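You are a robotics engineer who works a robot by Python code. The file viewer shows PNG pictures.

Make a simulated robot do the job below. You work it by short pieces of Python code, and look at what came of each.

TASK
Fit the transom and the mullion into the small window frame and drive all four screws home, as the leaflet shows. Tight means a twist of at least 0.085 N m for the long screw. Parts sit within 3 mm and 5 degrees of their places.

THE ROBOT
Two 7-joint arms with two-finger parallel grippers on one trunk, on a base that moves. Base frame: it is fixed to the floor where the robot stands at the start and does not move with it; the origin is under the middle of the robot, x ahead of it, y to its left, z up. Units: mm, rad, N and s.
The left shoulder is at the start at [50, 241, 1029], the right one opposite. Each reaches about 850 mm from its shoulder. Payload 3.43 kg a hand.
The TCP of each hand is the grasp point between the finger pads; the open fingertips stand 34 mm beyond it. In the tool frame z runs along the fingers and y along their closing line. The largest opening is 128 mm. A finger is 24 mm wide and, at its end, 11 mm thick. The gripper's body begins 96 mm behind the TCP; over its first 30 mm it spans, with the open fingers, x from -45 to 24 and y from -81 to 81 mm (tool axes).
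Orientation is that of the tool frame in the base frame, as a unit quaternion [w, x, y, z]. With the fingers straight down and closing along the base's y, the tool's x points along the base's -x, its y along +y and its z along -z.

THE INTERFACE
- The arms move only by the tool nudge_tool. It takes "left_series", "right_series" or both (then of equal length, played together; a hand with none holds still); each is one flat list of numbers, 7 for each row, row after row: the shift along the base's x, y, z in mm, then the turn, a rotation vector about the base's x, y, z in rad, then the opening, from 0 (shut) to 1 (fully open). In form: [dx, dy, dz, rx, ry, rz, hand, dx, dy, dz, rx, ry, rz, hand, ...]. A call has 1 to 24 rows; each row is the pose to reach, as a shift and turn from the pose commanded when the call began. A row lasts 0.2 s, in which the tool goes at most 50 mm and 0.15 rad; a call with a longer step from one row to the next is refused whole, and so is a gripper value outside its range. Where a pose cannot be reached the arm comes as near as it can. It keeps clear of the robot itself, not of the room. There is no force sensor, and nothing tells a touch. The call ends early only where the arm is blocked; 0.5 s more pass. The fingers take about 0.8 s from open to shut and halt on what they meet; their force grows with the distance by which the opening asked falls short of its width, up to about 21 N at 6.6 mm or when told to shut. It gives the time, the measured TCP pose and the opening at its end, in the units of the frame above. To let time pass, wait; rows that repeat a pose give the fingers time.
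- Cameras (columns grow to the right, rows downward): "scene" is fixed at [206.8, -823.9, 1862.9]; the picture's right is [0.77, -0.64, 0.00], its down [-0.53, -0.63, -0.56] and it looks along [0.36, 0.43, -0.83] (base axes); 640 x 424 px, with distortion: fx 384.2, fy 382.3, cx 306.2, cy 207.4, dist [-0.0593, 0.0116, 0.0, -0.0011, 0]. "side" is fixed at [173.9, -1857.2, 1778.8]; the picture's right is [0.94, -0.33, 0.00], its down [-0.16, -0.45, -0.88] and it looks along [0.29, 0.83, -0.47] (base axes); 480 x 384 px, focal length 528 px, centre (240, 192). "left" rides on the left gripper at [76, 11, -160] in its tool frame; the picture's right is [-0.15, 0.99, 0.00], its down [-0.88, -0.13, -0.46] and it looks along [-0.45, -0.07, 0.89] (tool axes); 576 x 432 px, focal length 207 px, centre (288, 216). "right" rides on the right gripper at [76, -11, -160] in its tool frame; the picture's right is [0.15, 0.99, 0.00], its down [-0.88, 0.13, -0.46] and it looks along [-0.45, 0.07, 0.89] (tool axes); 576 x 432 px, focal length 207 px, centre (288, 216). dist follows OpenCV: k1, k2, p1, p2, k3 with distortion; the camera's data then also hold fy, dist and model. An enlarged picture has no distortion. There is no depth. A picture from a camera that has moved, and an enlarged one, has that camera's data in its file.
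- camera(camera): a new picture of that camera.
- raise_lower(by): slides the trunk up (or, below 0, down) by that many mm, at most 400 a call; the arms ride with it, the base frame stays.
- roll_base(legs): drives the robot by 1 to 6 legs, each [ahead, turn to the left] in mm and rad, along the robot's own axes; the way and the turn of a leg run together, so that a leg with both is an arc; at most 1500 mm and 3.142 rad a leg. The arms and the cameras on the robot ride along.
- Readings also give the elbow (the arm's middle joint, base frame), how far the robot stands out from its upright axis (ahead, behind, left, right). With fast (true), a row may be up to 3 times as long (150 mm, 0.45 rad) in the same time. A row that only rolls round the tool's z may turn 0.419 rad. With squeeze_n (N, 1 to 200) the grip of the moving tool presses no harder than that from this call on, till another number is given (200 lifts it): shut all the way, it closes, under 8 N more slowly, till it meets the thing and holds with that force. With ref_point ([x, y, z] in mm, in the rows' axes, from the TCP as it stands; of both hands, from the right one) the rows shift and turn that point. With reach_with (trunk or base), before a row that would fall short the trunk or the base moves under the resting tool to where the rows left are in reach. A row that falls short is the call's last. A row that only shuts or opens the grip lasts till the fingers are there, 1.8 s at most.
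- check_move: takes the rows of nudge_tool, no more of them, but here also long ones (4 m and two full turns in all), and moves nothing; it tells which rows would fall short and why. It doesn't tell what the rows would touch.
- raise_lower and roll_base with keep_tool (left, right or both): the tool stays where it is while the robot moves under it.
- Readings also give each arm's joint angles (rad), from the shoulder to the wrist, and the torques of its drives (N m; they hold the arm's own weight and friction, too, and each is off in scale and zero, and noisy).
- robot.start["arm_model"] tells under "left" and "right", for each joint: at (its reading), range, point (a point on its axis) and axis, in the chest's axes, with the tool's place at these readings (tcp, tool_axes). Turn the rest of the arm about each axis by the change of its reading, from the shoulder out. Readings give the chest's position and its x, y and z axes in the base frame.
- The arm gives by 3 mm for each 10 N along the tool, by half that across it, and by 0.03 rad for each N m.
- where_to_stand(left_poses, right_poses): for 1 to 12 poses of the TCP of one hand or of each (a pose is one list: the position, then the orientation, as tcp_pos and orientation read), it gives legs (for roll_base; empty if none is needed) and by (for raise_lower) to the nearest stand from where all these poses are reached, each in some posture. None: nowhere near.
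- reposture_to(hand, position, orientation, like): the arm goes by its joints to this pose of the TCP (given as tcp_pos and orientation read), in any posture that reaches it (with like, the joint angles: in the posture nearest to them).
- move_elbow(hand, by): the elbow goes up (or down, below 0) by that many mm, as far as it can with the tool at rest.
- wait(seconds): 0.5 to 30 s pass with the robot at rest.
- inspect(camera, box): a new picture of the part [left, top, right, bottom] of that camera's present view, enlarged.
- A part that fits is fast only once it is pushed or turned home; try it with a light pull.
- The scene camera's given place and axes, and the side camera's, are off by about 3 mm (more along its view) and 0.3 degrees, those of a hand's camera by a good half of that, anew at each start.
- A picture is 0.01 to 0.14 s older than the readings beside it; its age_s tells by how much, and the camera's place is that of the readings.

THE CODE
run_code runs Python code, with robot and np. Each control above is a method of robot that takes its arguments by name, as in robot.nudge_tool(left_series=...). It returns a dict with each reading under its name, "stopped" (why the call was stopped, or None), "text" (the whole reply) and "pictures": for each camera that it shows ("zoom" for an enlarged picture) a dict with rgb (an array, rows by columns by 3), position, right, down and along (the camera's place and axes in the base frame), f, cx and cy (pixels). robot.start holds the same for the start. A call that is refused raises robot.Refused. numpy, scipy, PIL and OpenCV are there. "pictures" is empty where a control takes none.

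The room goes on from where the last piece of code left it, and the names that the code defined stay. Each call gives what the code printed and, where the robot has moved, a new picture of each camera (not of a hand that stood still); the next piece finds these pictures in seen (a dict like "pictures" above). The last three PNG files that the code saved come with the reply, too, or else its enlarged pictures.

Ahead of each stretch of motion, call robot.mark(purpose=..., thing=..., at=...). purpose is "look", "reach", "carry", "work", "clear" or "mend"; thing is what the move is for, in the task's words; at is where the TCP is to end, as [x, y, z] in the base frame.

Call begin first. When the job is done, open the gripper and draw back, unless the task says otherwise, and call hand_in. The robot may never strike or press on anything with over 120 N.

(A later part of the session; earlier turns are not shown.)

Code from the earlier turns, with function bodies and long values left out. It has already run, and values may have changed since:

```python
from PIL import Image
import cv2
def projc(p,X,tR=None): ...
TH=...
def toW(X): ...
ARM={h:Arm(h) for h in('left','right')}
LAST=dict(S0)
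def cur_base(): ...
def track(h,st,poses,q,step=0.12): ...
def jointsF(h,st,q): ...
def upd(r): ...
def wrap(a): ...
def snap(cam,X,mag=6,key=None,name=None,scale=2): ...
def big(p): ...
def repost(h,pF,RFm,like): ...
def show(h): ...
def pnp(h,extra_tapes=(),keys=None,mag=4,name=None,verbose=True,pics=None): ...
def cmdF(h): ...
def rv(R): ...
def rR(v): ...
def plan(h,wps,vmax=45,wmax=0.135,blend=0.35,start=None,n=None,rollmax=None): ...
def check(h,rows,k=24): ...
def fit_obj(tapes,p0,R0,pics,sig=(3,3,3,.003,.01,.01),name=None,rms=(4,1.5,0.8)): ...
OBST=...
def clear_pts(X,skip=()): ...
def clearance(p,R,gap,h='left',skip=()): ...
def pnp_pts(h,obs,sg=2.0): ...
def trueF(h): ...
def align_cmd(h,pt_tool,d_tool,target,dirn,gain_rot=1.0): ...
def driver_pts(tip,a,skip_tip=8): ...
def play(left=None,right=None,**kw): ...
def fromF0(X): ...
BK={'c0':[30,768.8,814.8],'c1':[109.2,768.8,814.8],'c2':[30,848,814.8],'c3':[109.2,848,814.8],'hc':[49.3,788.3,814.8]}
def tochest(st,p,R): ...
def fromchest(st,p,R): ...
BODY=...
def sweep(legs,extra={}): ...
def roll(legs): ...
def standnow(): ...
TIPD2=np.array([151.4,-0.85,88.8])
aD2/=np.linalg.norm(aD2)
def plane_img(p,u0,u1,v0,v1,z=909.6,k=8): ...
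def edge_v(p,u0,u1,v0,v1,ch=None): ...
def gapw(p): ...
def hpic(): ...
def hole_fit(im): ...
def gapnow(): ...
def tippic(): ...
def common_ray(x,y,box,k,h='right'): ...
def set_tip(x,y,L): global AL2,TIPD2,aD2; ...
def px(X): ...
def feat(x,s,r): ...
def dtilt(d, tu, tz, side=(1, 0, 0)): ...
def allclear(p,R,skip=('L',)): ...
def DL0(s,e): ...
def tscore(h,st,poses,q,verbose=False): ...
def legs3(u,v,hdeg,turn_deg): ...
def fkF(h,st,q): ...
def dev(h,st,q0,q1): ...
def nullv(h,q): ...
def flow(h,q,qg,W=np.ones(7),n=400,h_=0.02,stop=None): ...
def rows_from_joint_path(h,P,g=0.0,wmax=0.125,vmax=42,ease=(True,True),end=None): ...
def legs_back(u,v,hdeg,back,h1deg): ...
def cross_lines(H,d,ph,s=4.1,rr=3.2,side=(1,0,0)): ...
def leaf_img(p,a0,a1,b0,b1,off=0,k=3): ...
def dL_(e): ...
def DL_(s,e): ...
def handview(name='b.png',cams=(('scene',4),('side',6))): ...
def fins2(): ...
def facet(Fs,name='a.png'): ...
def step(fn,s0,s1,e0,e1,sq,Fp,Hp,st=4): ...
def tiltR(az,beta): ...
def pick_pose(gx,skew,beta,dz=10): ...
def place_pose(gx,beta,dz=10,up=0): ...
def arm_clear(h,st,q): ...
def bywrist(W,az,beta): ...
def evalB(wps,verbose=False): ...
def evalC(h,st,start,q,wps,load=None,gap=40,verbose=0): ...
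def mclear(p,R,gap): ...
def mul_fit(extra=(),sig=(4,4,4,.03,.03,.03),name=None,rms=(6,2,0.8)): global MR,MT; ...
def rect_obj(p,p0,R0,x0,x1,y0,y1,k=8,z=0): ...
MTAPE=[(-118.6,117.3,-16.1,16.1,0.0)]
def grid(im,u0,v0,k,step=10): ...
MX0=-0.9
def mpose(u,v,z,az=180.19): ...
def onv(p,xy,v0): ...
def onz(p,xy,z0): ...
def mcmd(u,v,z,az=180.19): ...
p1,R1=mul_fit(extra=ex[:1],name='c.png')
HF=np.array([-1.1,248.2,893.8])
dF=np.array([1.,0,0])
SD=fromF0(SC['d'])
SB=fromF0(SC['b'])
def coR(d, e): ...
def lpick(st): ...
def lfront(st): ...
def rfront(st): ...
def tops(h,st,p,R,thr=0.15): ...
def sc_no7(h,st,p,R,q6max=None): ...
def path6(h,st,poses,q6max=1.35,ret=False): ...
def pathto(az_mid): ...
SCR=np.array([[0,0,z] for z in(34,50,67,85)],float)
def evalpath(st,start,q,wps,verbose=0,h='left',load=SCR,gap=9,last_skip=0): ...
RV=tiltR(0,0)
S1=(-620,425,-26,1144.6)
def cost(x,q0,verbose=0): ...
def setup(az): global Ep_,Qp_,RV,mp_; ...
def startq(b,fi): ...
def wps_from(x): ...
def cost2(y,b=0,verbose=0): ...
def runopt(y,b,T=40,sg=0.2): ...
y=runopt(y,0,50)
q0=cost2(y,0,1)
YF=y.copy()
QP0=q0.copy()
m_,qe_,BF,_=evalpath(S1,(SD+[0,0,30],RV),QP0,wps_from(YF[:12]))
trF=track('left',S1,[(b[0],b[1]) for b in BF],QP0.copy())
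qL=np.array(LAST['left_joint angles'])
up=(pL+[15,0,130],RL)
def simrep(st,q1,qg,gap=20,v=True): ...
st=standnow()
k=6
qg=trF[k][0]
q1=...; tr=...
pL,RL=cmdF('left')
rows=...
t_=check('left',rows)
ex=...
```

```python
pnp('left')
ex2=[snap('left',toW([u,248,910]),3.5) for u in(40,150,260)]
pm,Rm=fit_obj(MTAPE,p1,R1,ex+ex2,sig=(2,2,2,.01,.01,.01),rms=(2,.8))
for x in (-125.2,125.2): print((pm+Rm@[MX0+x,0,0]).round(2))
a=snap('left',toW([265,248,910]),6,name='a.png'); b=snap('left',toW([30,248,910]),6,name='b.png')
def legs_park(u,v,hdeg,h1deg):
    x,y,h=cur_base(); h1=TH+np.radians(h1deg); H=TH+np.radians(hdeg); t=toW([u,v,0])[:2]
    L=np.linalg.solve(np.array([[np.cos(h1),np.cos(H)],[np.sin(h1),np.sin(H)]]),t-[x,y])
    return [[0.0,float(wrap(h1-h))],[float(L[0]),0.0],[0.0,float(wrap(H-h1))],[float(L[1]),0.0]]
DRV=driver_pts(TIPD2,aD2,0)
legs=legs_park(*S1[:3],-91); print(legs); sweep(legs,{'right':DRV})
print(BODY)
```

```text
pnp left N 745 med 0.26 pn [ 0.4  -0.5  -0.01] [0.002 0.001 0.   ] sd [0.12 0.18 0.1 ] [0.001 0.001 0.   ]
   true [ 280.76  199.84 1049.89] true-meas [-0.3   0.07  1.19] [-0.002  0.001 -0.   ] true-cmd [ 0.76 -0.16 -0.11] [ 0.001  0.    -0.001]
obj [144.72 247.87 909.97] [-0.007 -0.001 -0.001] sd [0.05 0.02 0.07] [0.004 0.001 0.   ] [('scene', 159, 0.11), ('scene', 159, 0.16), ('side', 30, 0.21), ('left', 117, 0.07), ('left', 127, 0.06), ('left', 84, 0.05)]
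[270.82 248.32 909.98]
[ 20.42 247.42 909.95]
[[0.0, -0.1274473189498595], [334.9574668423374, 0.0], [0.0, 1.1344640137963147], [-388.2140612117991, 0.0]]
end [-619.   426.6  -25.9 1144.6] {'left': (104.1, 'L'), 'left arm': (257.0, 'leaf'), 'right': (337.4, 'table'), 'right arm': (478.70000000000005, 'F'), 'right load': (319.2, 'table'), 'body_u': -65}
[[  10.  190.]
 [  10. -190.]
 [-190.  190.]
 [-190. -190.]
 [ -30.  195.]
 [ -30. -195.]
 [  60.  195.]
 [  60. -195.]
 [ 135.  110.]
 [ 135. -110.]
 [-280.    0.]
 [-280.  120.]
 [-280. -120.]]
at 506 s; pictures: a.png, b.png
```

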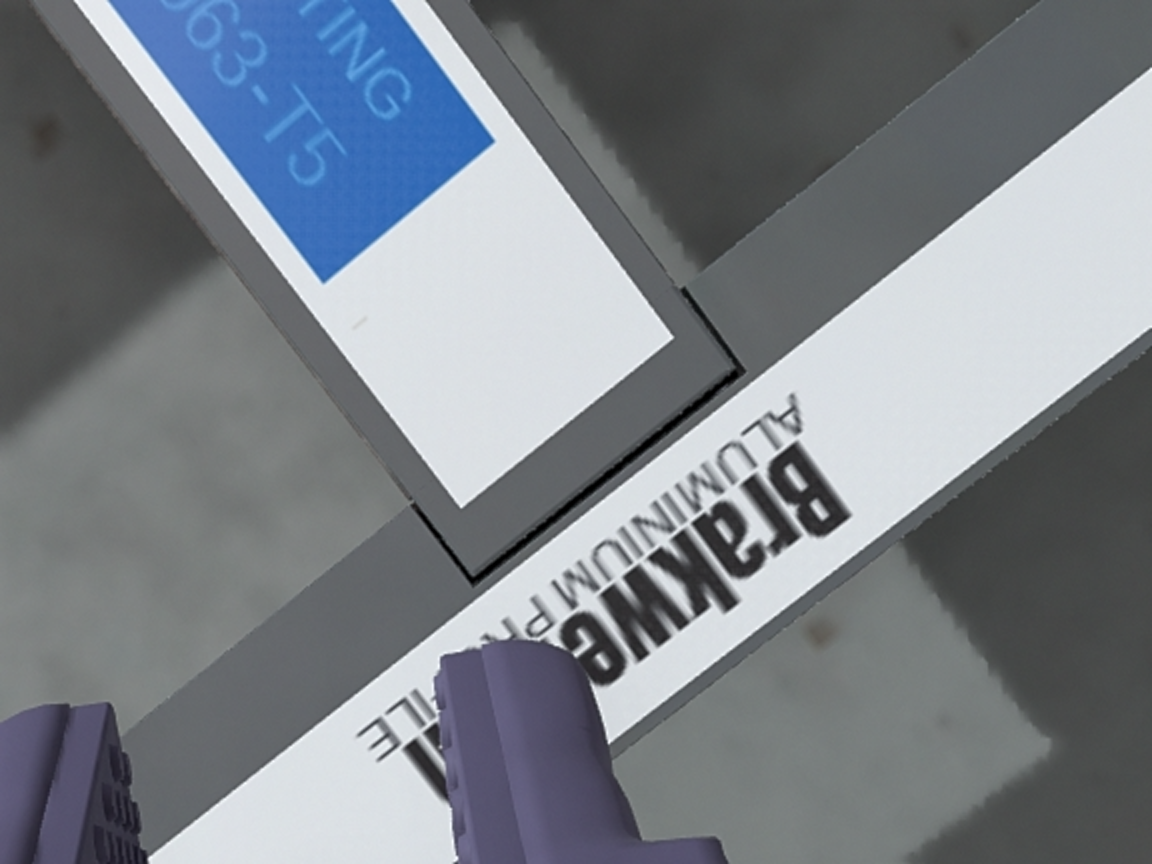

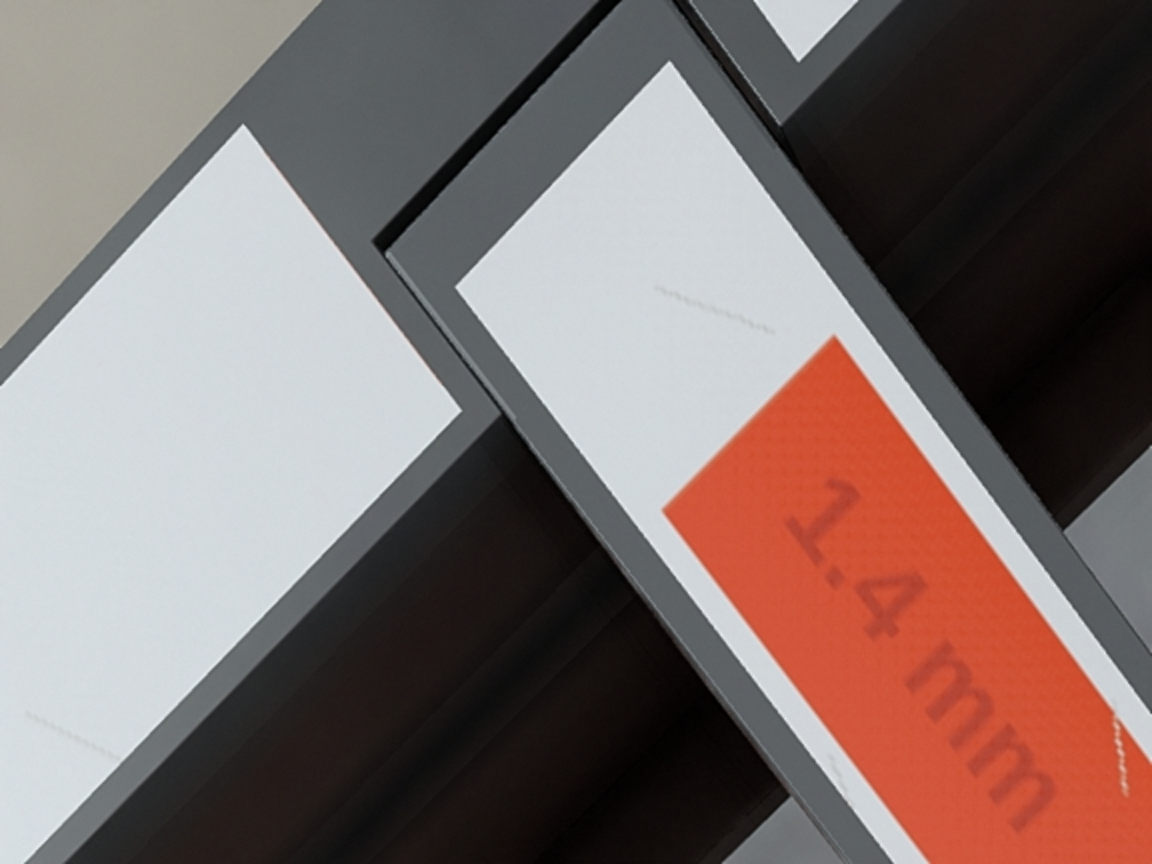

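```python
def legs_park2(u,v,hdeg,t1deg):
    x,y,h=cur_base(); t1=np.radians(t1deg); H=TH+np.radians(hdeg); t=toW([u,v,0])[:2]; k=np.sin(t1/2)/(t1/2)
    L=np.linalg.solve(np.array([[k*np.cos(h+t1/2),np.cos(H)],[k*np.sin(h+t1/2),np.sin(H)]]),t-[x,y])
    return [[float(L[0]),float(t1)],[0.0,float(wrap(H-h-t1))],[float(L[1]),0.0]]
legs=legs_park2(*S1[:3],-10); print(legs); sweep(legs,{'right':DRV})
robot.mark(purpose='reach',thing='front screw in the block',at=toW(SD+[0,0,28]).round(0).tolist())
r=roll(legs); show('left'); show('right')
```

```text
[[342.06653572562124, -0.17453292519943295], [0.0, 1.181549620045887], [-403.3561516190555, 0.0]]
end [-619.   426.6  -25.9 1144.6] {'left': (104.1, 'L'), 'left arm': (254.10000000000002, 'leaf'), 'right': (327.3, 'table'), 'right arm': (473.20000000000005, 'F'), 'right load': (310.2, 'table'), 'body_u': -53}
stand [-619.2  419.6  -25.3 1145.1] []
left t=513.6 pos [  -0.   678.3 1048.4] gap 20.9 q [-0.71  2.25  0.41  1.04  2.39 -1.69  0.76] elbow [-238.  769. 1286.] | meas-cmd [-0.1  0.9 -1.6] [-0.001  0.    -0.001] tq [11.32, 8.64, 4.49, -3.26, 0.37, -0.25, 0.16] chest [-79.1, 107.3, 1145.1]
right t=513.6 pos [-631.4 -260.6 1047.2] gap 29.1 q [ 0.36  2.31 -0.59  2.21  1.28 -1.3  -0.06] elbow [-826.   -9. 1342.] | meas-cmd [ 1.9 -0.2  0.4] [ 0.005  0.001 -0.005] tq [3.91, 8.96, 4.92, -3.35, -0.87, -0.38, -0.07] chest [-79.1, 107.3, 1145.1]
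at 514 s; pictures: scene, right, left, side
```

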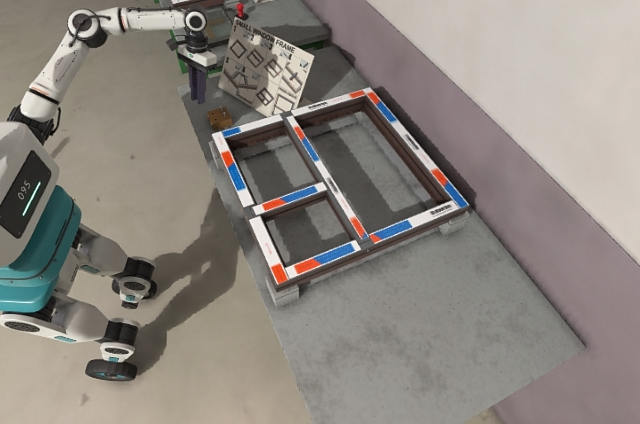

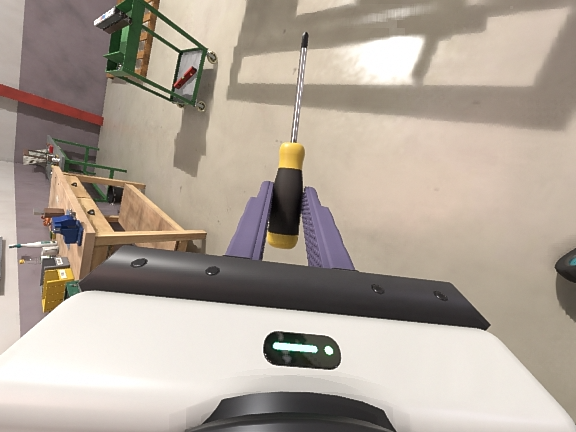

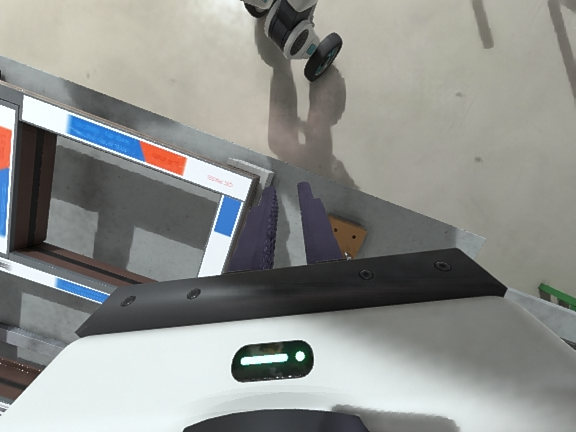

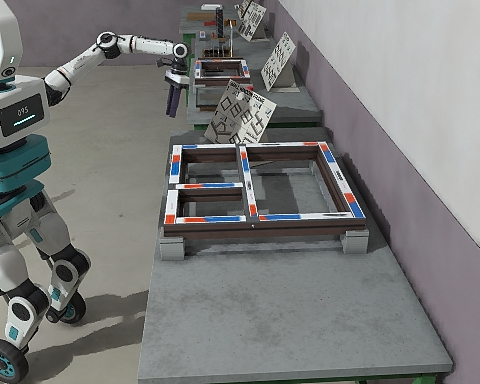

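```python
S1=standnow(); setup(90); print(cost2(YF,0)); QP0=cost2(YF,0,1)
YF=runopt(YF,0,25,0.08); QP0=cost2(YF,0,1)
m_,qe_,BF,_=evalpath(S1,(SD+[0,0,30],RV),QP0,wps_from(YF[:12]),verbose=3)
# way in, backwards
for P,az,beta in [((105,790,1000),70,30),((100,780,1010),60,35),((95,790,985),75,22)]:
    R=rR(YF[3:6]*beta/45)@RV
    B=plan('left',[(SD+[0,0,70],RV,0),(np.array(P,float),R,0)],start=(SD+[0,0,30],RV,0)); tr=track('left',S1,[b[:2] for b in B],QP0.copy()); qg=tr[-1][0]
    print(P,qg.round(2),min(q[5] for q,e in tr).round(2),simrep(S1,np.array(LAST['left_joint angles']),qg,v=False))
```

```text
2.594857087924757
L 20.85343067432842 m 0.004818067510506618 cl 50.7 54.4 17 qe [ 0.46  0.01 -0.93  1.43 -1.17 -1.37 -1.7 ] q0 [ 1.12  0.55  0.7   0.69 -0.43 -1.82 -2.01]
144 2.394834358600276 [ 0.73  0.43  0.05  0.53 -0.55 -0.17 -0.14 -0.6   0.88  0.27  0.16  0.37 -0.32]
L 20.80838845112083 m 0.003633674710917467 cl 49.9 49.3 20 qe [ 0.47  0.01 -0.94  1.43 -1.16 -1.38 -1.7 ] q0 [ 1.12  0.55  0.7   0.69 -0.43 -1.82 -2.01]
[ 89. 789. 877.] [ 1.14  0.55  0.69  0.7  -0.44 -1.84 -2.02] (-11.7, 'block') (158, 'F')
[105. 793. 938.] [ 1.09  0.47  0.61  1.   -0.46 -1.86 -2.09] (33.3, 'sd') (146, 'body')
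[130. 795. 980.] [ 0.93  0.39  0.52  1.33 -0.47 -1.69 -2.15] (101.8, 'leaf') (131, 'body')
[ 106.  723. 1011.] [ 0.73  0.26  0.33  1.7  -0.56 -1.66 -2.22] (130.4, 'F') (104, 'body')
[  51.  602. 1034.] [ 0.6   0.16 -0.04  1.94 -0.78 -1.75 -2.32] (91.4, 'L') (79, 'body')
[  -4.  481. 1057.] [ 0.59  0.08 -0.44  1.97 -1.   -1.83 -2.45] (125.8, 'F') (60, 'body')
[ -54.  369. 1054.] [ 0.6  -0.02 -0.74  1.89 -1.13 -1.83 -2.51] (126.5, 'F') (39, 'body')
[-86. 291. 958.] [ 0.43 -0.01 -0.93  1.74 -1.17 -1.63 -2.08] (44.2, 'F') (36, 'body')
[-103.  248.  894.] [ 0.38 -0.01 -1.03  1.54 -1.23 -1.5  -1.74] (17.6, 'F') (21, 'body')
[-103.  248.  894.] [ 0.38 -0.01 -1.03  1.54 -1.23 -1.5  -1.74] (17.6, 'F') (21, 'body')
(105, 790, 1000) [ 1.    0.41  0.52  1.34 -0.48 -1.86 -2.17] -1.92 (937, (79.5, 'sb'))
(100, 780, 1010) [ 0.95  0.37  0.5   1.46 -0.49 -1.85 -2.18] -1.93 (937, (75.1, 'sb'))
(95, 790, 985) [ 1.05  0.43  0.55  1.25 -0.48 -1.93 -2.16] -1.94 (931, (70.7, 'sb'))
at 514 s; pictures: none, as the robot has not moved
```

```python
P=np.array([100,780,1005.]); Rm1=rR(YF[3:6]*33/45)@RV
B=plan('left',[(SD+[0,0,70],RV,0),(P,Rm1,0)],start=(SD+[0,0,30],RV,0)); tr=track('left',S1,[b[:2] for b in B],QP0.copy()); qg=tr[-1][0]; print(qg.round(2))
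try:
    r=repost('left',P,Rm1,qg); print(r['text'][:300]); show('left')
except robot.Refused as e: print('refused',e)
```

```text
[ 0.96  0.38  0.5   1.43 -0.49 -1.86 -2.18]
t: 518.9
left_tcp_pos: [709.5, 262.9, 1005.1]
left_orientation: [0.045, 0.799, 0.535, 0.271]
left_finger_gap: 20.9
left_joint angles: [1.155, 0.127, 0.827, 1.442, -0.901, -1.658, -2.428]
left_joint torques: [14.29, 3.01, -4.57, 3.9, 0.24, 0.49, 0.14]
left_elbow: [369.7, 113.9, 1036.3]
right_tcp_pos:
left t=518.9 pos [  99.6  779.4 1005.1] gap 20.9 q [ 1.16  0.13  0.83  1.44 -0.9  -1.66 -2.43] elbow [-188.  545. 1036.] | meas-cmd [-0.4 -0.6  0.1] [-0.005 -0.001  0.002] tq [14.29, 3.01, -4.57, 3.9, 0.24, 0.49, 0.14] chest [-78.7, 109.2, 1147.1]
at 519 s; pictures: scene, left, side
```

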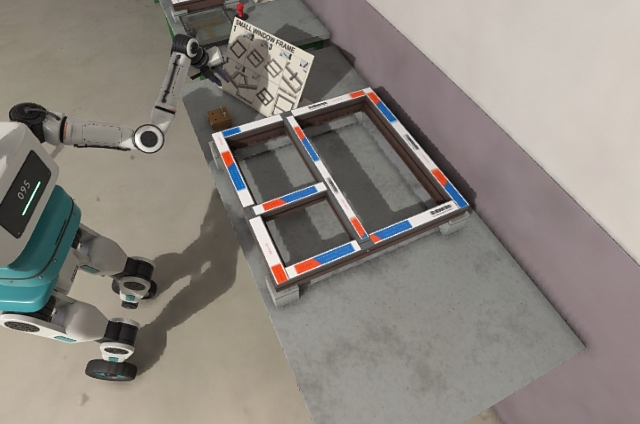

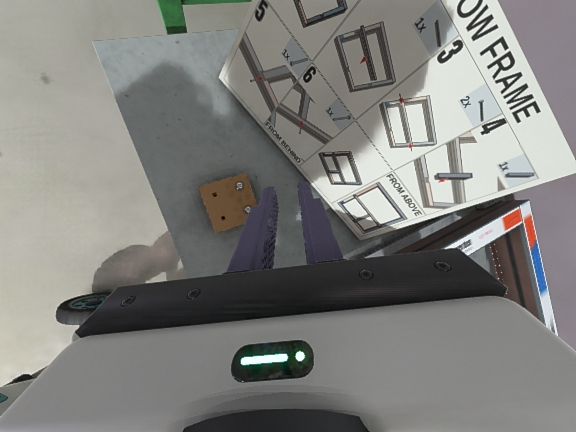

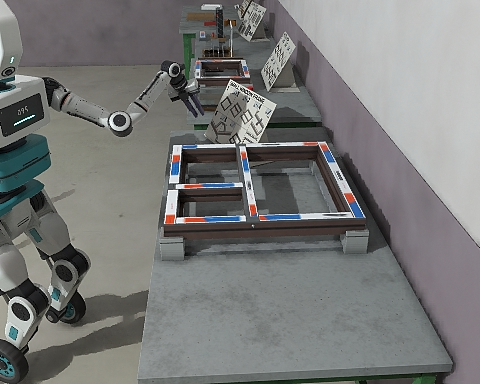

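```python
p=robot.inspect(camera='left',box=[215,0,395,170])['pictures']['zoom']; Image.fromarray(np.asarray(p['rgb']).astype(np.uint8)).rotate(60,expand=True,resample=Image.BICUBIC).save('a.png')
S1=standnow(); qn=np.array(LAST['left_joint angles'])
print('elbow target',jointsF('left',S1,qg)[3].round(1),'now',jointsF('left',S1,qn)[3].round(1))
B=plan('left',[(SD+[0,0,75],RV,0.16),(SD+[0,0,30],RV,0.16)]); tr=track('left',S1,[b[:2] for b in B],qn.copy()); q0n=tr[-1][0]; print(q0n.round(2))
evalpath(S1,(SD+[0,0,30],RV),q0n,wps_from(YF[:12]),verbose=2)[0]
```

```text
elbow target [-198.7  626.2  998.3] now [-190.5  545.5 1036.2]
[ 1.26  0.44  1.08  0.7  -0.9  -1.72 -2.14]
[ 89. 789. 877.] [ 1.27  0.44  1.07  0.7  -0.91 -1.73 -2.15] (-11.7, 'block') (147, 'body')
[ 96. 791. 924.] [ 1.3   0.38  1.01  0.85 -0.94 -1.77 -2.22] (8.5, 'sd') (139, 'body')
[115. 796. 952.] [ 1.22  0.25  0.94  1.13 -0.91 -1.64 -2.32] (55.8, 'sb') (120, 'body')
[130. 795. 980.] [ 1.13  0.15  0.87  1.33 -0.87 -1.49 -2.4 ] (101.8, 'leaf') (103, 'body')
[ 121.  758. 1002.] [ 1.    0.    0.76  1.57 -0.87 -1.4  -2.48] (127.9, 'leaf') (75, 'body')
[  88.  683. 1018.] [ 0.83 -0.19  0.57  1.8  -0.97 -1.37 -2.56] (108.0, 'L') (34, 'body')
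[  51.  602. 1034.] [ 0.67 -0.34  0.34  1.93 -1.12 -1.33 -2.61] (91.4, 'L') (-5, 'body')
[  15.  521. 1049.] [ 0.51 -0.37  0.02  1.98 -1.26 -1.36 -2.62] (113.2, 'L') (-18, 'body')
[ -22.  440. 1064.] [ 0.43 -0.37 -0.26  1.94 -1.38 -1.41 -2.66] (133.9, 'F') (-21, 'body')
[ -54.  369. 1054.] [ 0.35 -0.37 -0.46  1.88 -1.45 -1.41 -2.62] (126.5, 'F') (-27, 'body')
[-76. 315. 995.] [ 0.22 -0.31 -0.59  1.8  -1.46 -1.32 -2.35] (78.9, 'F') (-56, 'body')
[-95. 268. 923.] [ 0.15 -0.23 -0.69  1.63 -1.5  -1.22 -1.97] (15.0, 'F') (-34, 'body')
[-103.  248.  894.] [ 0.15 -0.2  -0.73  1.53 -1.54 -1.19 -1.79] (17.6, 'F') (-28, 'body')
[-103.  248.  894.] [ 0.15 -0.2  -0.73  1.53 -1.54 -1.19 -1.79] (17.6, 'F') (-28, 'body')
at 519 s; pictures: a.png
```

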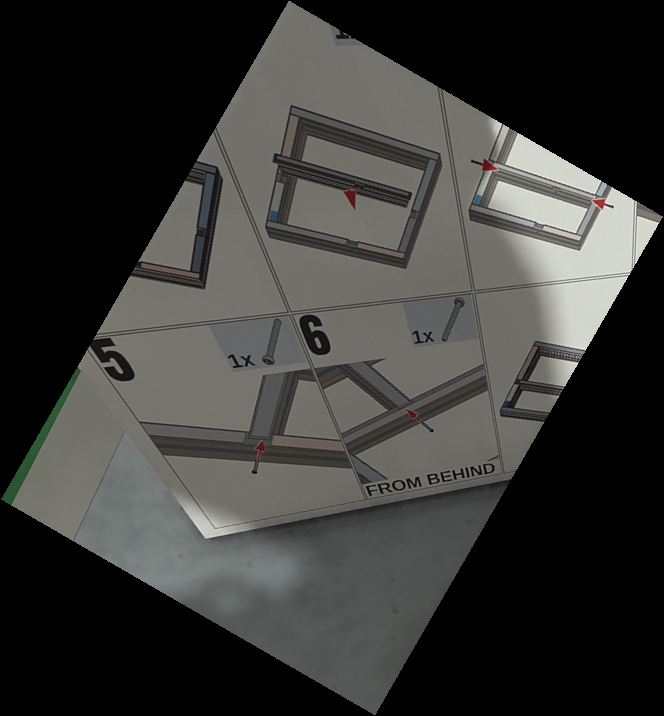

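```python
r=upd(robot.move_elbow(hand='left',by=-38)); show('left')
S1=standnow(); qn=np.array(LAST['left_joint angles'])
B=plan('left',[(SD+[0,0,95],RV,0.16),(SD+[0,0,56],RV,0.16)]); tr=track('left',S1,[b[:2] for b in B]+[(SD+[0,0,28],RV)],qn.copy()); q0n=tr[-1][0]; print(q0n.round(2),min(q[5] for q,e in tr))
m,qe,_,cl=evalpath(S1,(SD+[0,0,30],RV),q0n,wps_from(YF[:12]),verbose=4)
t_=check('left',B)
if 'every row' in t_ and m>0.05:
    r=play(left=B); show('left')
```

```text
left t=520.0 pos [ 100.5  780.2 1005.6] gap 20.9 q [ 1.    0.31  0.58  1.44 -0.59 -1.83 -2.24] elbow [-193.  607. 1000.] | meas-cmd [0.5 0.2 0.6] [-0.003 -0.002  0.001] tq [13.02, 4.12, -2.17, 5.08, 0.1, 0.43, 0.07] chest [-77.9, 107.8, 1143.0]
[ 1.15  0.51  0.8   0.71 -0.56 -1.81 -2.06] -1.9338411106959106
[ 89. 789. 877.] [ 1.17  0.51  0.79  0.71 -0.56 -1.83 -2.06] (-11.7, 'block') (154, 'body')
[115. 796. 952.] [ 1.08  0.39  0.67  1.13 -0.59 -1.79 -2.18] (55.8, 'sb') (135, 'body')
[ 121.  758. 1002.] [ 0.84  0.23  0.5   1.58 -0.61 -1.6  -2.28] (127.9, 'leaf') (103, 'body')
[  51.  602. 1034.] [ 0.6   0.04  0.04  1.94 -0.87 -1.67 -2.41] (91.4, 'L') (58, 'body')
[ -22.  440. 1064.] [ 0.55 -0.07 -0.47  1.95 -1.17 -1.74 -2.58] (133.9, 'F') (31, 'body')
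[-76. 315. 995.] [ 0.4  -0.1  -0.78  1.81 -1.25 -1.6  -2.3 ] (78.9, 'F') (15, 'body')
[-103.  248.  894.] [ 0.31 -0.06 -0.94  1.55 -1.32 -1.41 -1.78] (17.6, 'F') (5, 'body')
[-103.  248.  894.] [ 0.31 -0.06 -0.94  1.55 -1.32 -1.41 -1.78] (17.6, 'F') (5, 'body')
check left every row is in reach
left t=522.0 pos [ 89.6 787.8 894. ] gap 20.9 q [ 1.19  0.52  0.75  0.72 -0.55 -1.86 -2.05] elbow [-174.  663. 1061.] | meas-cmd [ 0.7 -1.2  0.4] [0.003 0.    0.003] tq [13.48, 3.59, -2.41, 5.91, 0.12, -0.12, 0.07] chest [-77.9, 107.9, 1143.0]
at 522 s; pictures: scene, left, side
```

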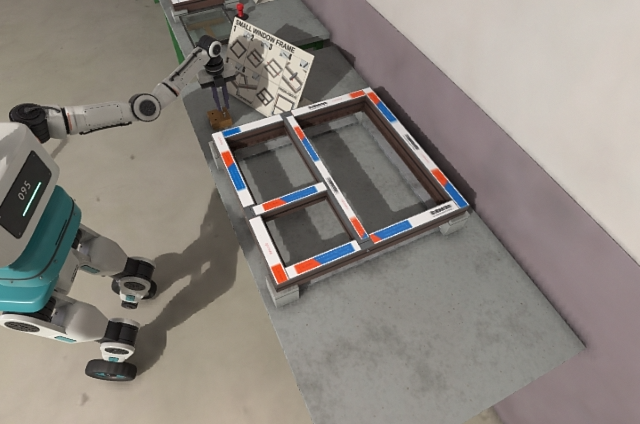

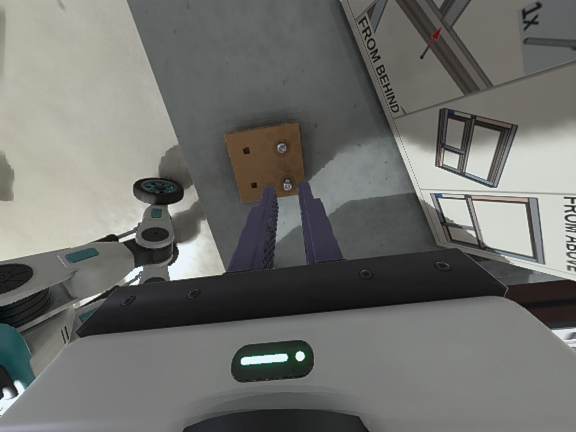

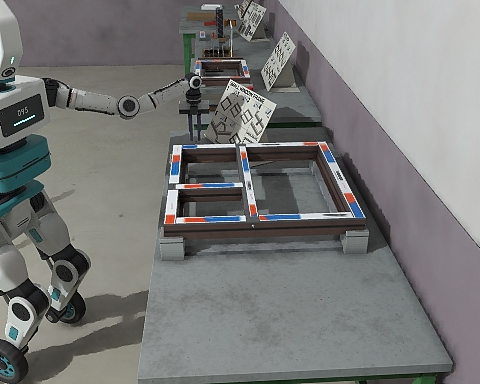

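```python
p=snap('left',toW([72,805,820]),4.5,key='blk')
marks=[(fromF0(v),(0,255,0)) for v in BK.values()]+[(SD,(255,0,0)),(SB,(255,0,0)),(fromF0([49.3,828.1,814.8]),(0,255,0))]
im=big(p).copy()
for X,c in marks:
    a=projc(p,toW(X)); cv2.drawMarker(im,(int(round(a[0])),int(round(a[1]))),c,cv2.MARKER_CROSS,15,1); print(np.round(X,1),a.round(1))
Image.fromarray(im).save('a.png')
```

```text
[ 29.7 769.6 814.8] [327.6 718.3]
[108.9 769.6 814.8] [899.7 639. ]
[ 29.7 848.8 814.8] [164.3 109.3]
[108.9 848.8 814.8] [826.7   2.6]
[ 49.  789.1 814.8] [433.8 564.2]
[ 88.9 789.  837.6] [731.8 578.8]
[ 88.8 829.  837.6] [678.  236.4]
[ 49.  828.9 814.8] [362.7 256.4]
at 522 s; pictures: a.png
```

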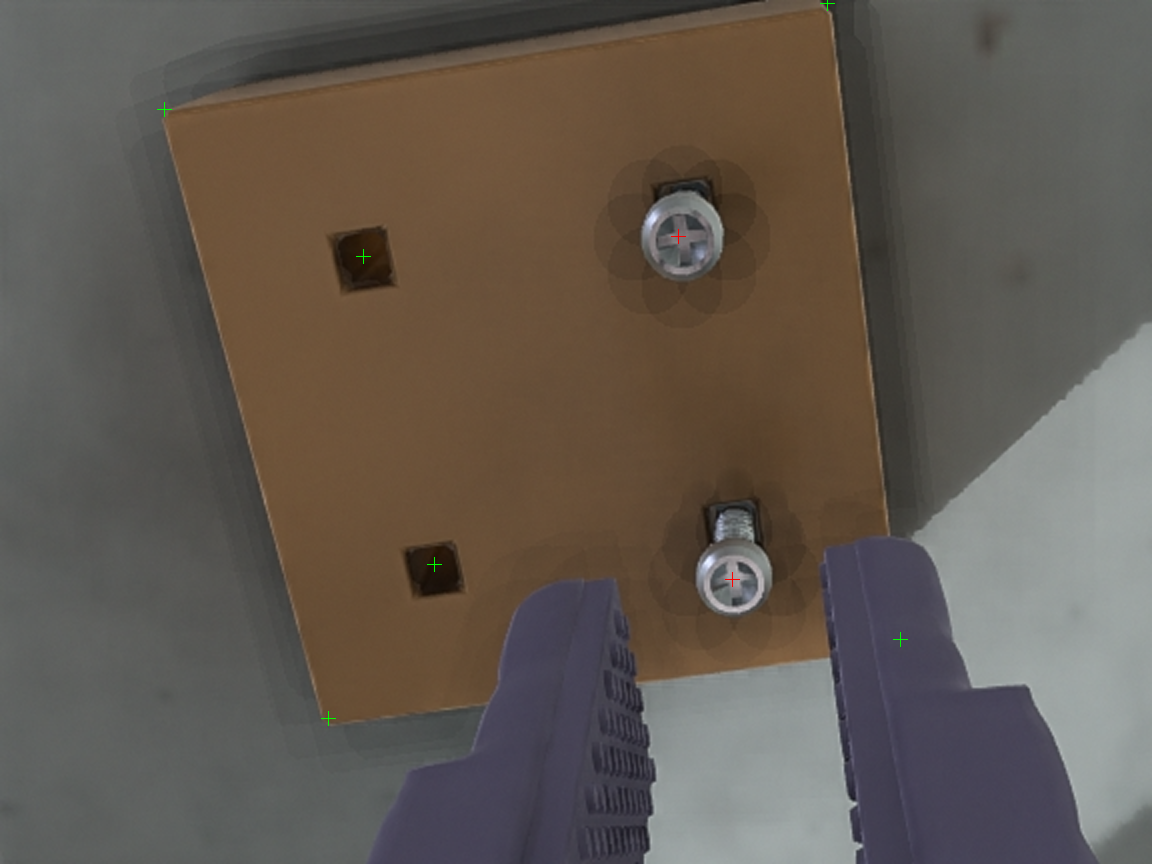

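```python
obs=[('blk',327,725,fromF0(BK['c0'])),('blk',164,115,fromF0(BK['c2'])),('blk',829,9,fromF0(BK['c3'])),('blk',734,582,SD),('blk',682,240,SB),('blk',435,570,fromF0(BK['hc'])),('blk',364,260,fromF0([49.3,828.1,814.8]))]
pnp_pts('left',obs)
HC=np.array([0,0,27.5]); ZT_=np.array([0,0,1.])
G0=align_cmd('left',HC,ZT_,SD,np.array([0,0,-1.])); print(G0[0].round(2),rv(G0[1]@RV.T).round(4))
rows=plan('left',[(*G0,0.16)],vmax=12)+[(*G0,0.0)]
robot.mark(purpose='reach',thing='front screw in the block',at=toW(G0[0]).round(0).tolist())
r=play(left=rows); show('left')
p=snap('left',toW(SD),6,name='a.png'); p=snap('scene',toW(SD),8,name='b.png')
```

```text
res [ 1.5 -1.4  1.1 -1.1 -0.1 -1.9 -0.1  2.2 -1.8  1.4 -0.1 -0.7 -0.1  1.2] pn [-0.127  0.461 -0.739  0.    -0.001  0.   ]
true [ 88.8  787.91 895.23] true-meas [-0.77  0.09  1.23] true-cmd [-0.07 -1.13  1.63] [ 0.002 -0.002 -0.   ]
[ 88.93 790.17 863.47] [-0.002  0.002  0.   ]
left t=523.9 pos [ 89.7 790.8 863.4] gap 8.1 q [ 1.15  0.53  0.77  0.67 -0.52 -1.8  -2.04] elbow [-181.  667. 1049.] | meas-cmd [ 0.8  0.6 -0.1] [-0.001  0.001  0.001] tq [14.14, 4.52, -2.07, 5.8, 0.14, -0.06, 0.1] chest [-77.8, 107.9, 1143.0]
at 524 s; pictures: scene, left, side, a.png, b.png
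```

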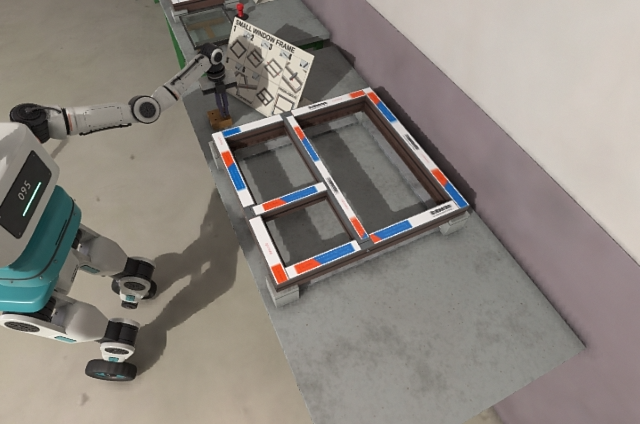

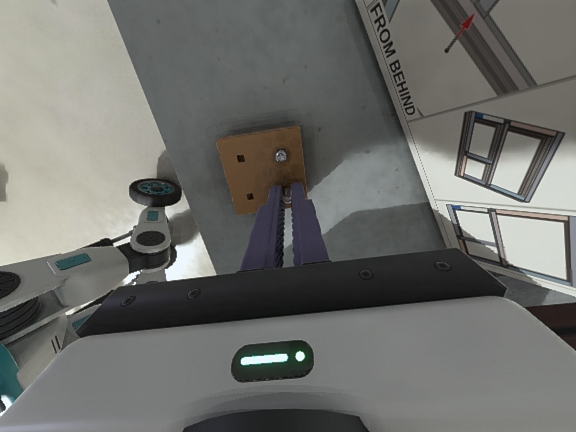

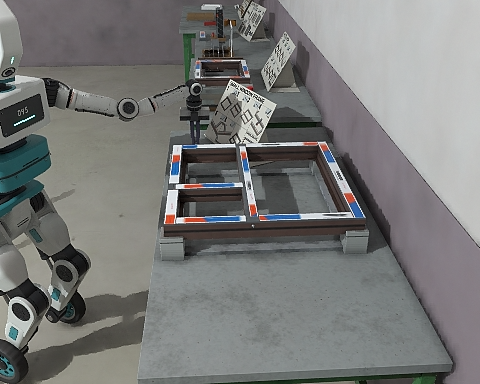

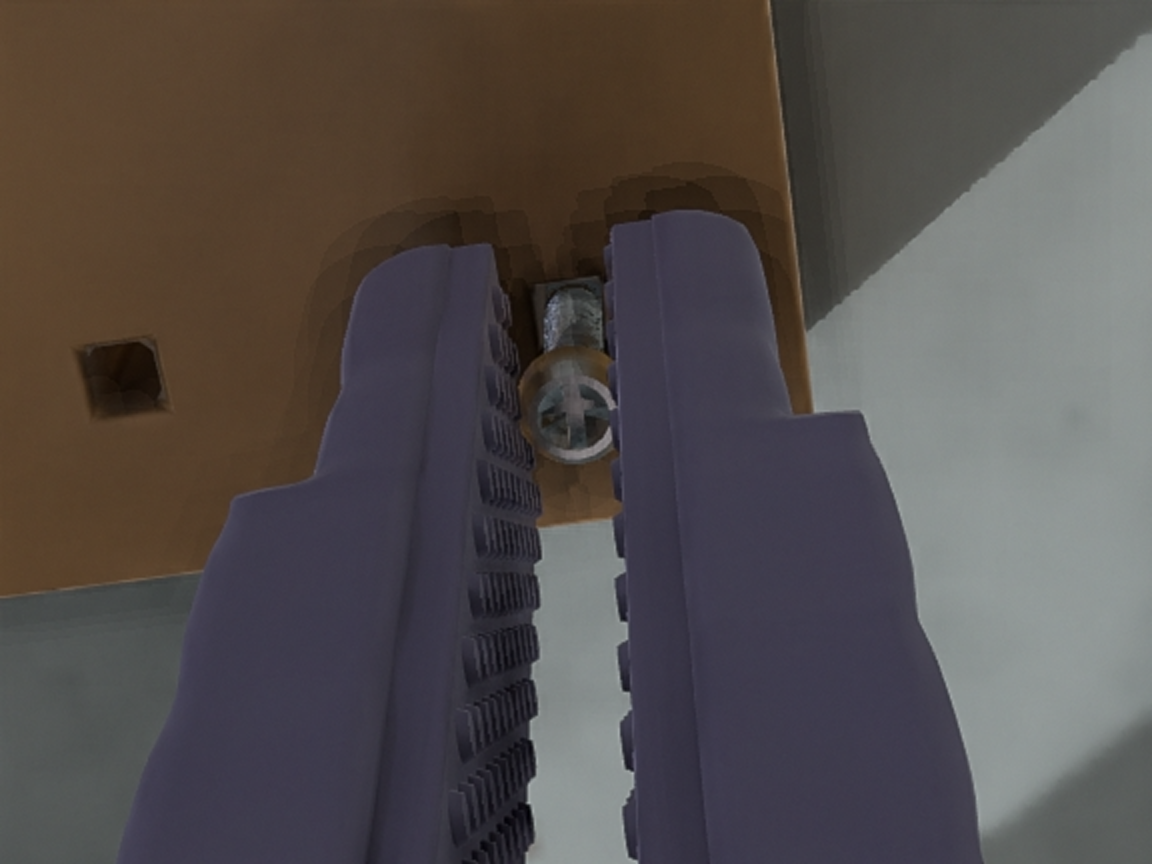

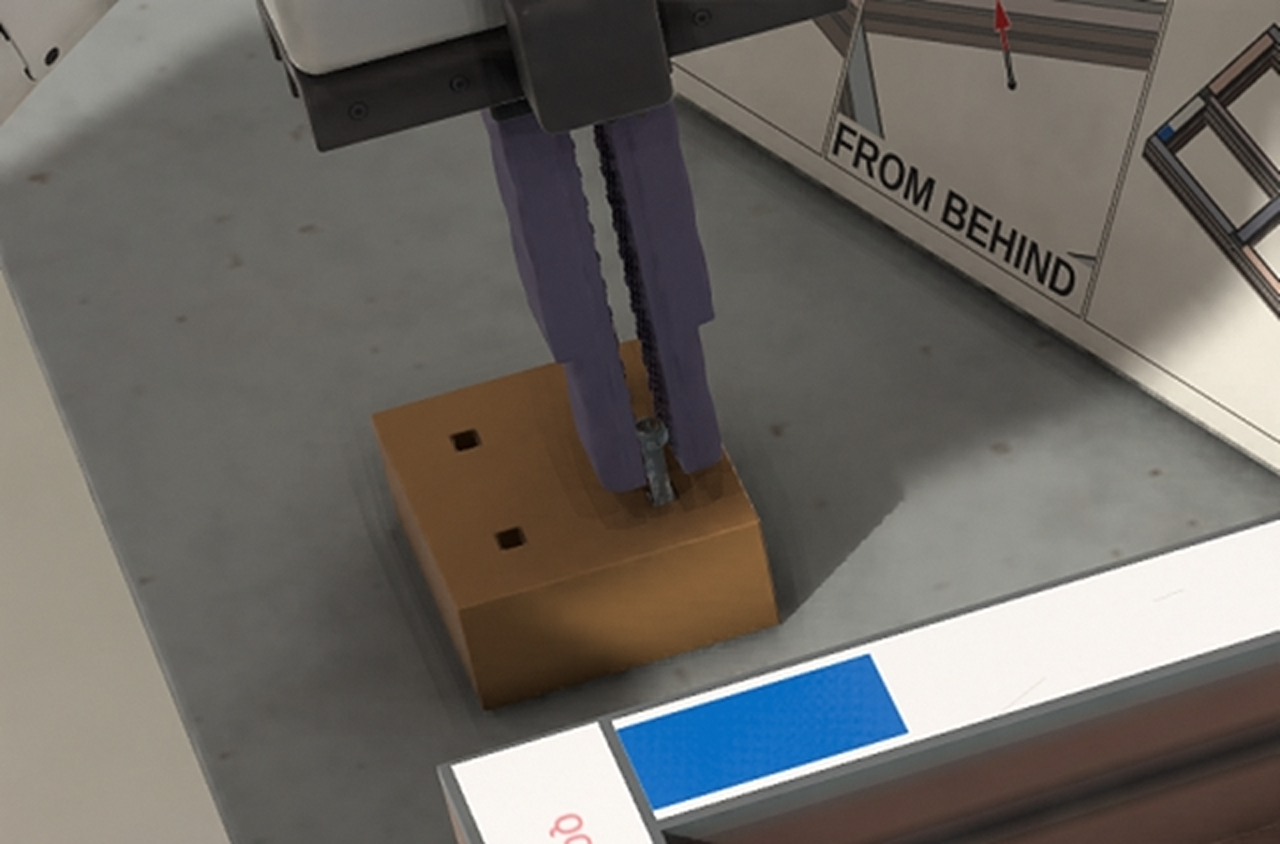

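```python
S1=standnow(); qn=np.array(LAST['left_joint angles']); pc,Rc=cmdF('left')
PREF=(HF-dF*(81.5+14),coR(dF,0))
def wps_from(x):
    return [(pc+[0,0,56],Rc),(np.array([70,760,990.])+x[0:3]*100,rR(x[3:6])@RV),(np.array([-40,430,990.])+x[6:9]*100,rR(x[9:12])@coR(dF,0)),PREF]
def cost2(y,b=0,verbose=0):
    wps=wps_from(y[:12]); B=plan('left',[(*w,0) for w in wps],start=(pc,Rc,0),vmax=60,wmax=0.18); tr=track('left',S1,[(r[0],r[1]) for r in B]+[(HF-dF*36,coR(dF,0))],qn.copy())
    if len(tr)<len(B)+1 or tr[-1][1]>3e-3: return 100
    rg=ARM['left'].rg; M=np.array([np.minimum(q-rg[:,0],rg[:,1]-q) for q,e in tr]); M[:,5]+=0.08; m=np.maximum(0,0.2-M).max(1).sum(); qe=tr[-1][0]
    cls=min(min(min(clearance(p,R,9,'left',('sd','sb','block'))),clear_pts(SCR@R.T+p,('sd','sb','block')))[0] for p,R,g in B[1:-2])
    cb=min(clear_pts(SCR@R.T+p,tuple(k for k in OBST if k not in('sb','block')))[0] for p,R,g in B[2:])
    ac=min(arm_clear('left',S1,q)[0] for q,e in tr[3:])
    L=sum(max(np.linalg.norm(a[0]-b[0])/45,np.linalg.norm(rv(a[1]@b[1].T))/0.135) for a,b in zip(B[:-1],B[1:]))
    c=0.15*L+10*m+0.1*max(0,35-cls)+0.1*max(0,25-cb)+0.1*max(0,20-ac)+10*max(0,abs(qe[5])-1.38)
    if verbose: print('L',L,'m',m,'cl',cls,cb,ac,'qe',qe.round(2))
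    return c
YF=runopt(YF,0,40,0.12); cost2(YF,0,1)
m,qe,_,cl=evalpath(S1,(pc,Rc),qn,wps_from(YF[:12]),verbose=2)
```

```text
293 3.4091293743865148 [ 0.7   0.68  0.36  0.64 -0.41  0.04 -0.17 -0.56  0.96  0.15  0.21  0.4  -0.76]
L 21.692194140728873 m 0.01553002532771841 cl 36.9 36.1 21 qe [ 0.47  0.01 -0.93  1.43 -1.17 -1.37 -1.71]
[ 89. 790. 876.] [ 1.16  0.52  0.76  0.7  -0.53 -1.83 -2.05] (-10.6, 'block') (155, 'body')
[ 96. 796. 935.] [ 1.21  0.5   0.68  0.82 -0.58 -1.89 -2.07] (17.4, 'sd') (152, 'body')
[115. 809. 973.] [ 1.16  0.44  0.57  1.01 -0.64 -1.81 -2.06] (66.8, 'sb') (143, 'body')
[ 128.  814. 1008.] [ 1.08  0.4   0.47  1.15 -0.71 -1.71 -2.04] (115.1, 'leaf') (135, 'body')
[ 117.  776. 1031.] [ 0.94  0.31  0.36  1.41 -0.76 -1.71 -2.09] (144.6, 'leaf') (118, 'body')
[  84.  697. 1043.] [ 0.8   0.2   0.19  1.68 -0.83 -1.77 -2.2 ] (140.5, 'L') (94, 'body')
[  48.  615. 1054.] [ 0.7   0.12 -0.03  1.85 -0.92 -1.82 -2.3 ] (117.4, 'L') (75, 'body')
[  13.  534. 1065.] [ 0.66  0.05 -0.27  1.93 -1.02 -1.86 -2.39] (126.1, 'L') (59, 'body')
[ -23.  452. 1076.] [ 0.65 -0.02 -0.5   1.93 -1.11 -1.89 -2.5 ] (145.0, 'F') (43, 'body')
[ -53.  378. 1065.] [ 0.62 -0.07 -0.68  1.89 -1.15 -1.86 -2.5 ] (136.5, 'F') (30, 'body')
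[ -73.  323. 1008.] [ 0.49 -0.06 -0.82  1.83 -1.15 -1.73 -2.27] (88.2, 'F') (30, 'body')
[-88. 274. 933.] [ 0.4  -0.02 -0.95  1.67 -1.19 -1.56 -1.94] (20.2, 'F') (29, 'body')
[-97. 248. 894.] [ 0.38 -0.01 -1.01  1.54 -1.24 -1.48 -1.75] (11.1, 'F') (22, 'body')
[-97. 248. 894.] [ 0.38 -0.01 -1.01  1.54 -1.24 -1.48 -1.75] (11.1, 'F') (22, 'body')
at 524 s; pictures: none, as the robot has not moved
```

```python
w=wps_from(YF[:12]); w[0]=(pc+[0,0,60],Rc)
B=plan('left',[(*a,0.0) for a in w],vmax=42,wmax=0.13)
B=[(pc+[0,0,6],Rc,0.0)]+[b for b in B if b[0][2]>pc[2]+9 or np.linalg.norm(b[0][:2]-pc[:2])>50]
print(len(B),[ (b[0]-pc).round(1).tolist() for b in B[:5]])
t_=check('left',B)
if 'every row' in t_:
    robot.mark(purpose='carry',thing='front screw',at=toW(HF-dF*(27.5+12.8)).round(0).tolist())
    r=play(left=B); show('left'); OBST.pop('sd')
    pnp('left',name='c.png')
    t,R=trueF('left'); p=snap('left',toW(t+R@[0,0,75]),6,key='f0',name='a.png'); p=snap('side',toW(t+R@[0,0,65]),8,key='f1',name='b.png')
```

```text
28 [[0.0, 0.0, 6.0], [0.0, 0.0, 9.1], [0.0, 0.0, 36.5], [3.7, 2.7, 67.3], [12.4, 9.1, 84.9]]
check left every row is in reach
left t=530.6 pos [-95.6 247.2 892.5] gap 8.0 q [ 0.29 -0.07 -0.9   1.53 -1.34 -1.37 -1.77] elbow [-395.  539.  856.] | meas-cmd [ 1.  -1.  -1.3] [ 0.002 -0.001 -0.002] tq [9.31, -4.79, 1.29, 6.9, -0.76, 0.16, 0.08] chest [-78.3, 108.5, 1144.8]
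pnp left N 70 med 0.04 pn [-0.1  -0.37  1.06] [-0.001 -0.001  0.   ] sd [1.16 0.36 0.22] [0.001 0.002 0.002]
   true [-97.71 247.07 892.98] true-meas [-2.08 -0.13  0.48] [ 0.     0.001 -0.001] true-cmd [-1.11 -1.13 -0.82] [ 0.002 -0.    -0.003]
at 531 s; pictures: scene, left, side, c.png, a.png, b.png
```

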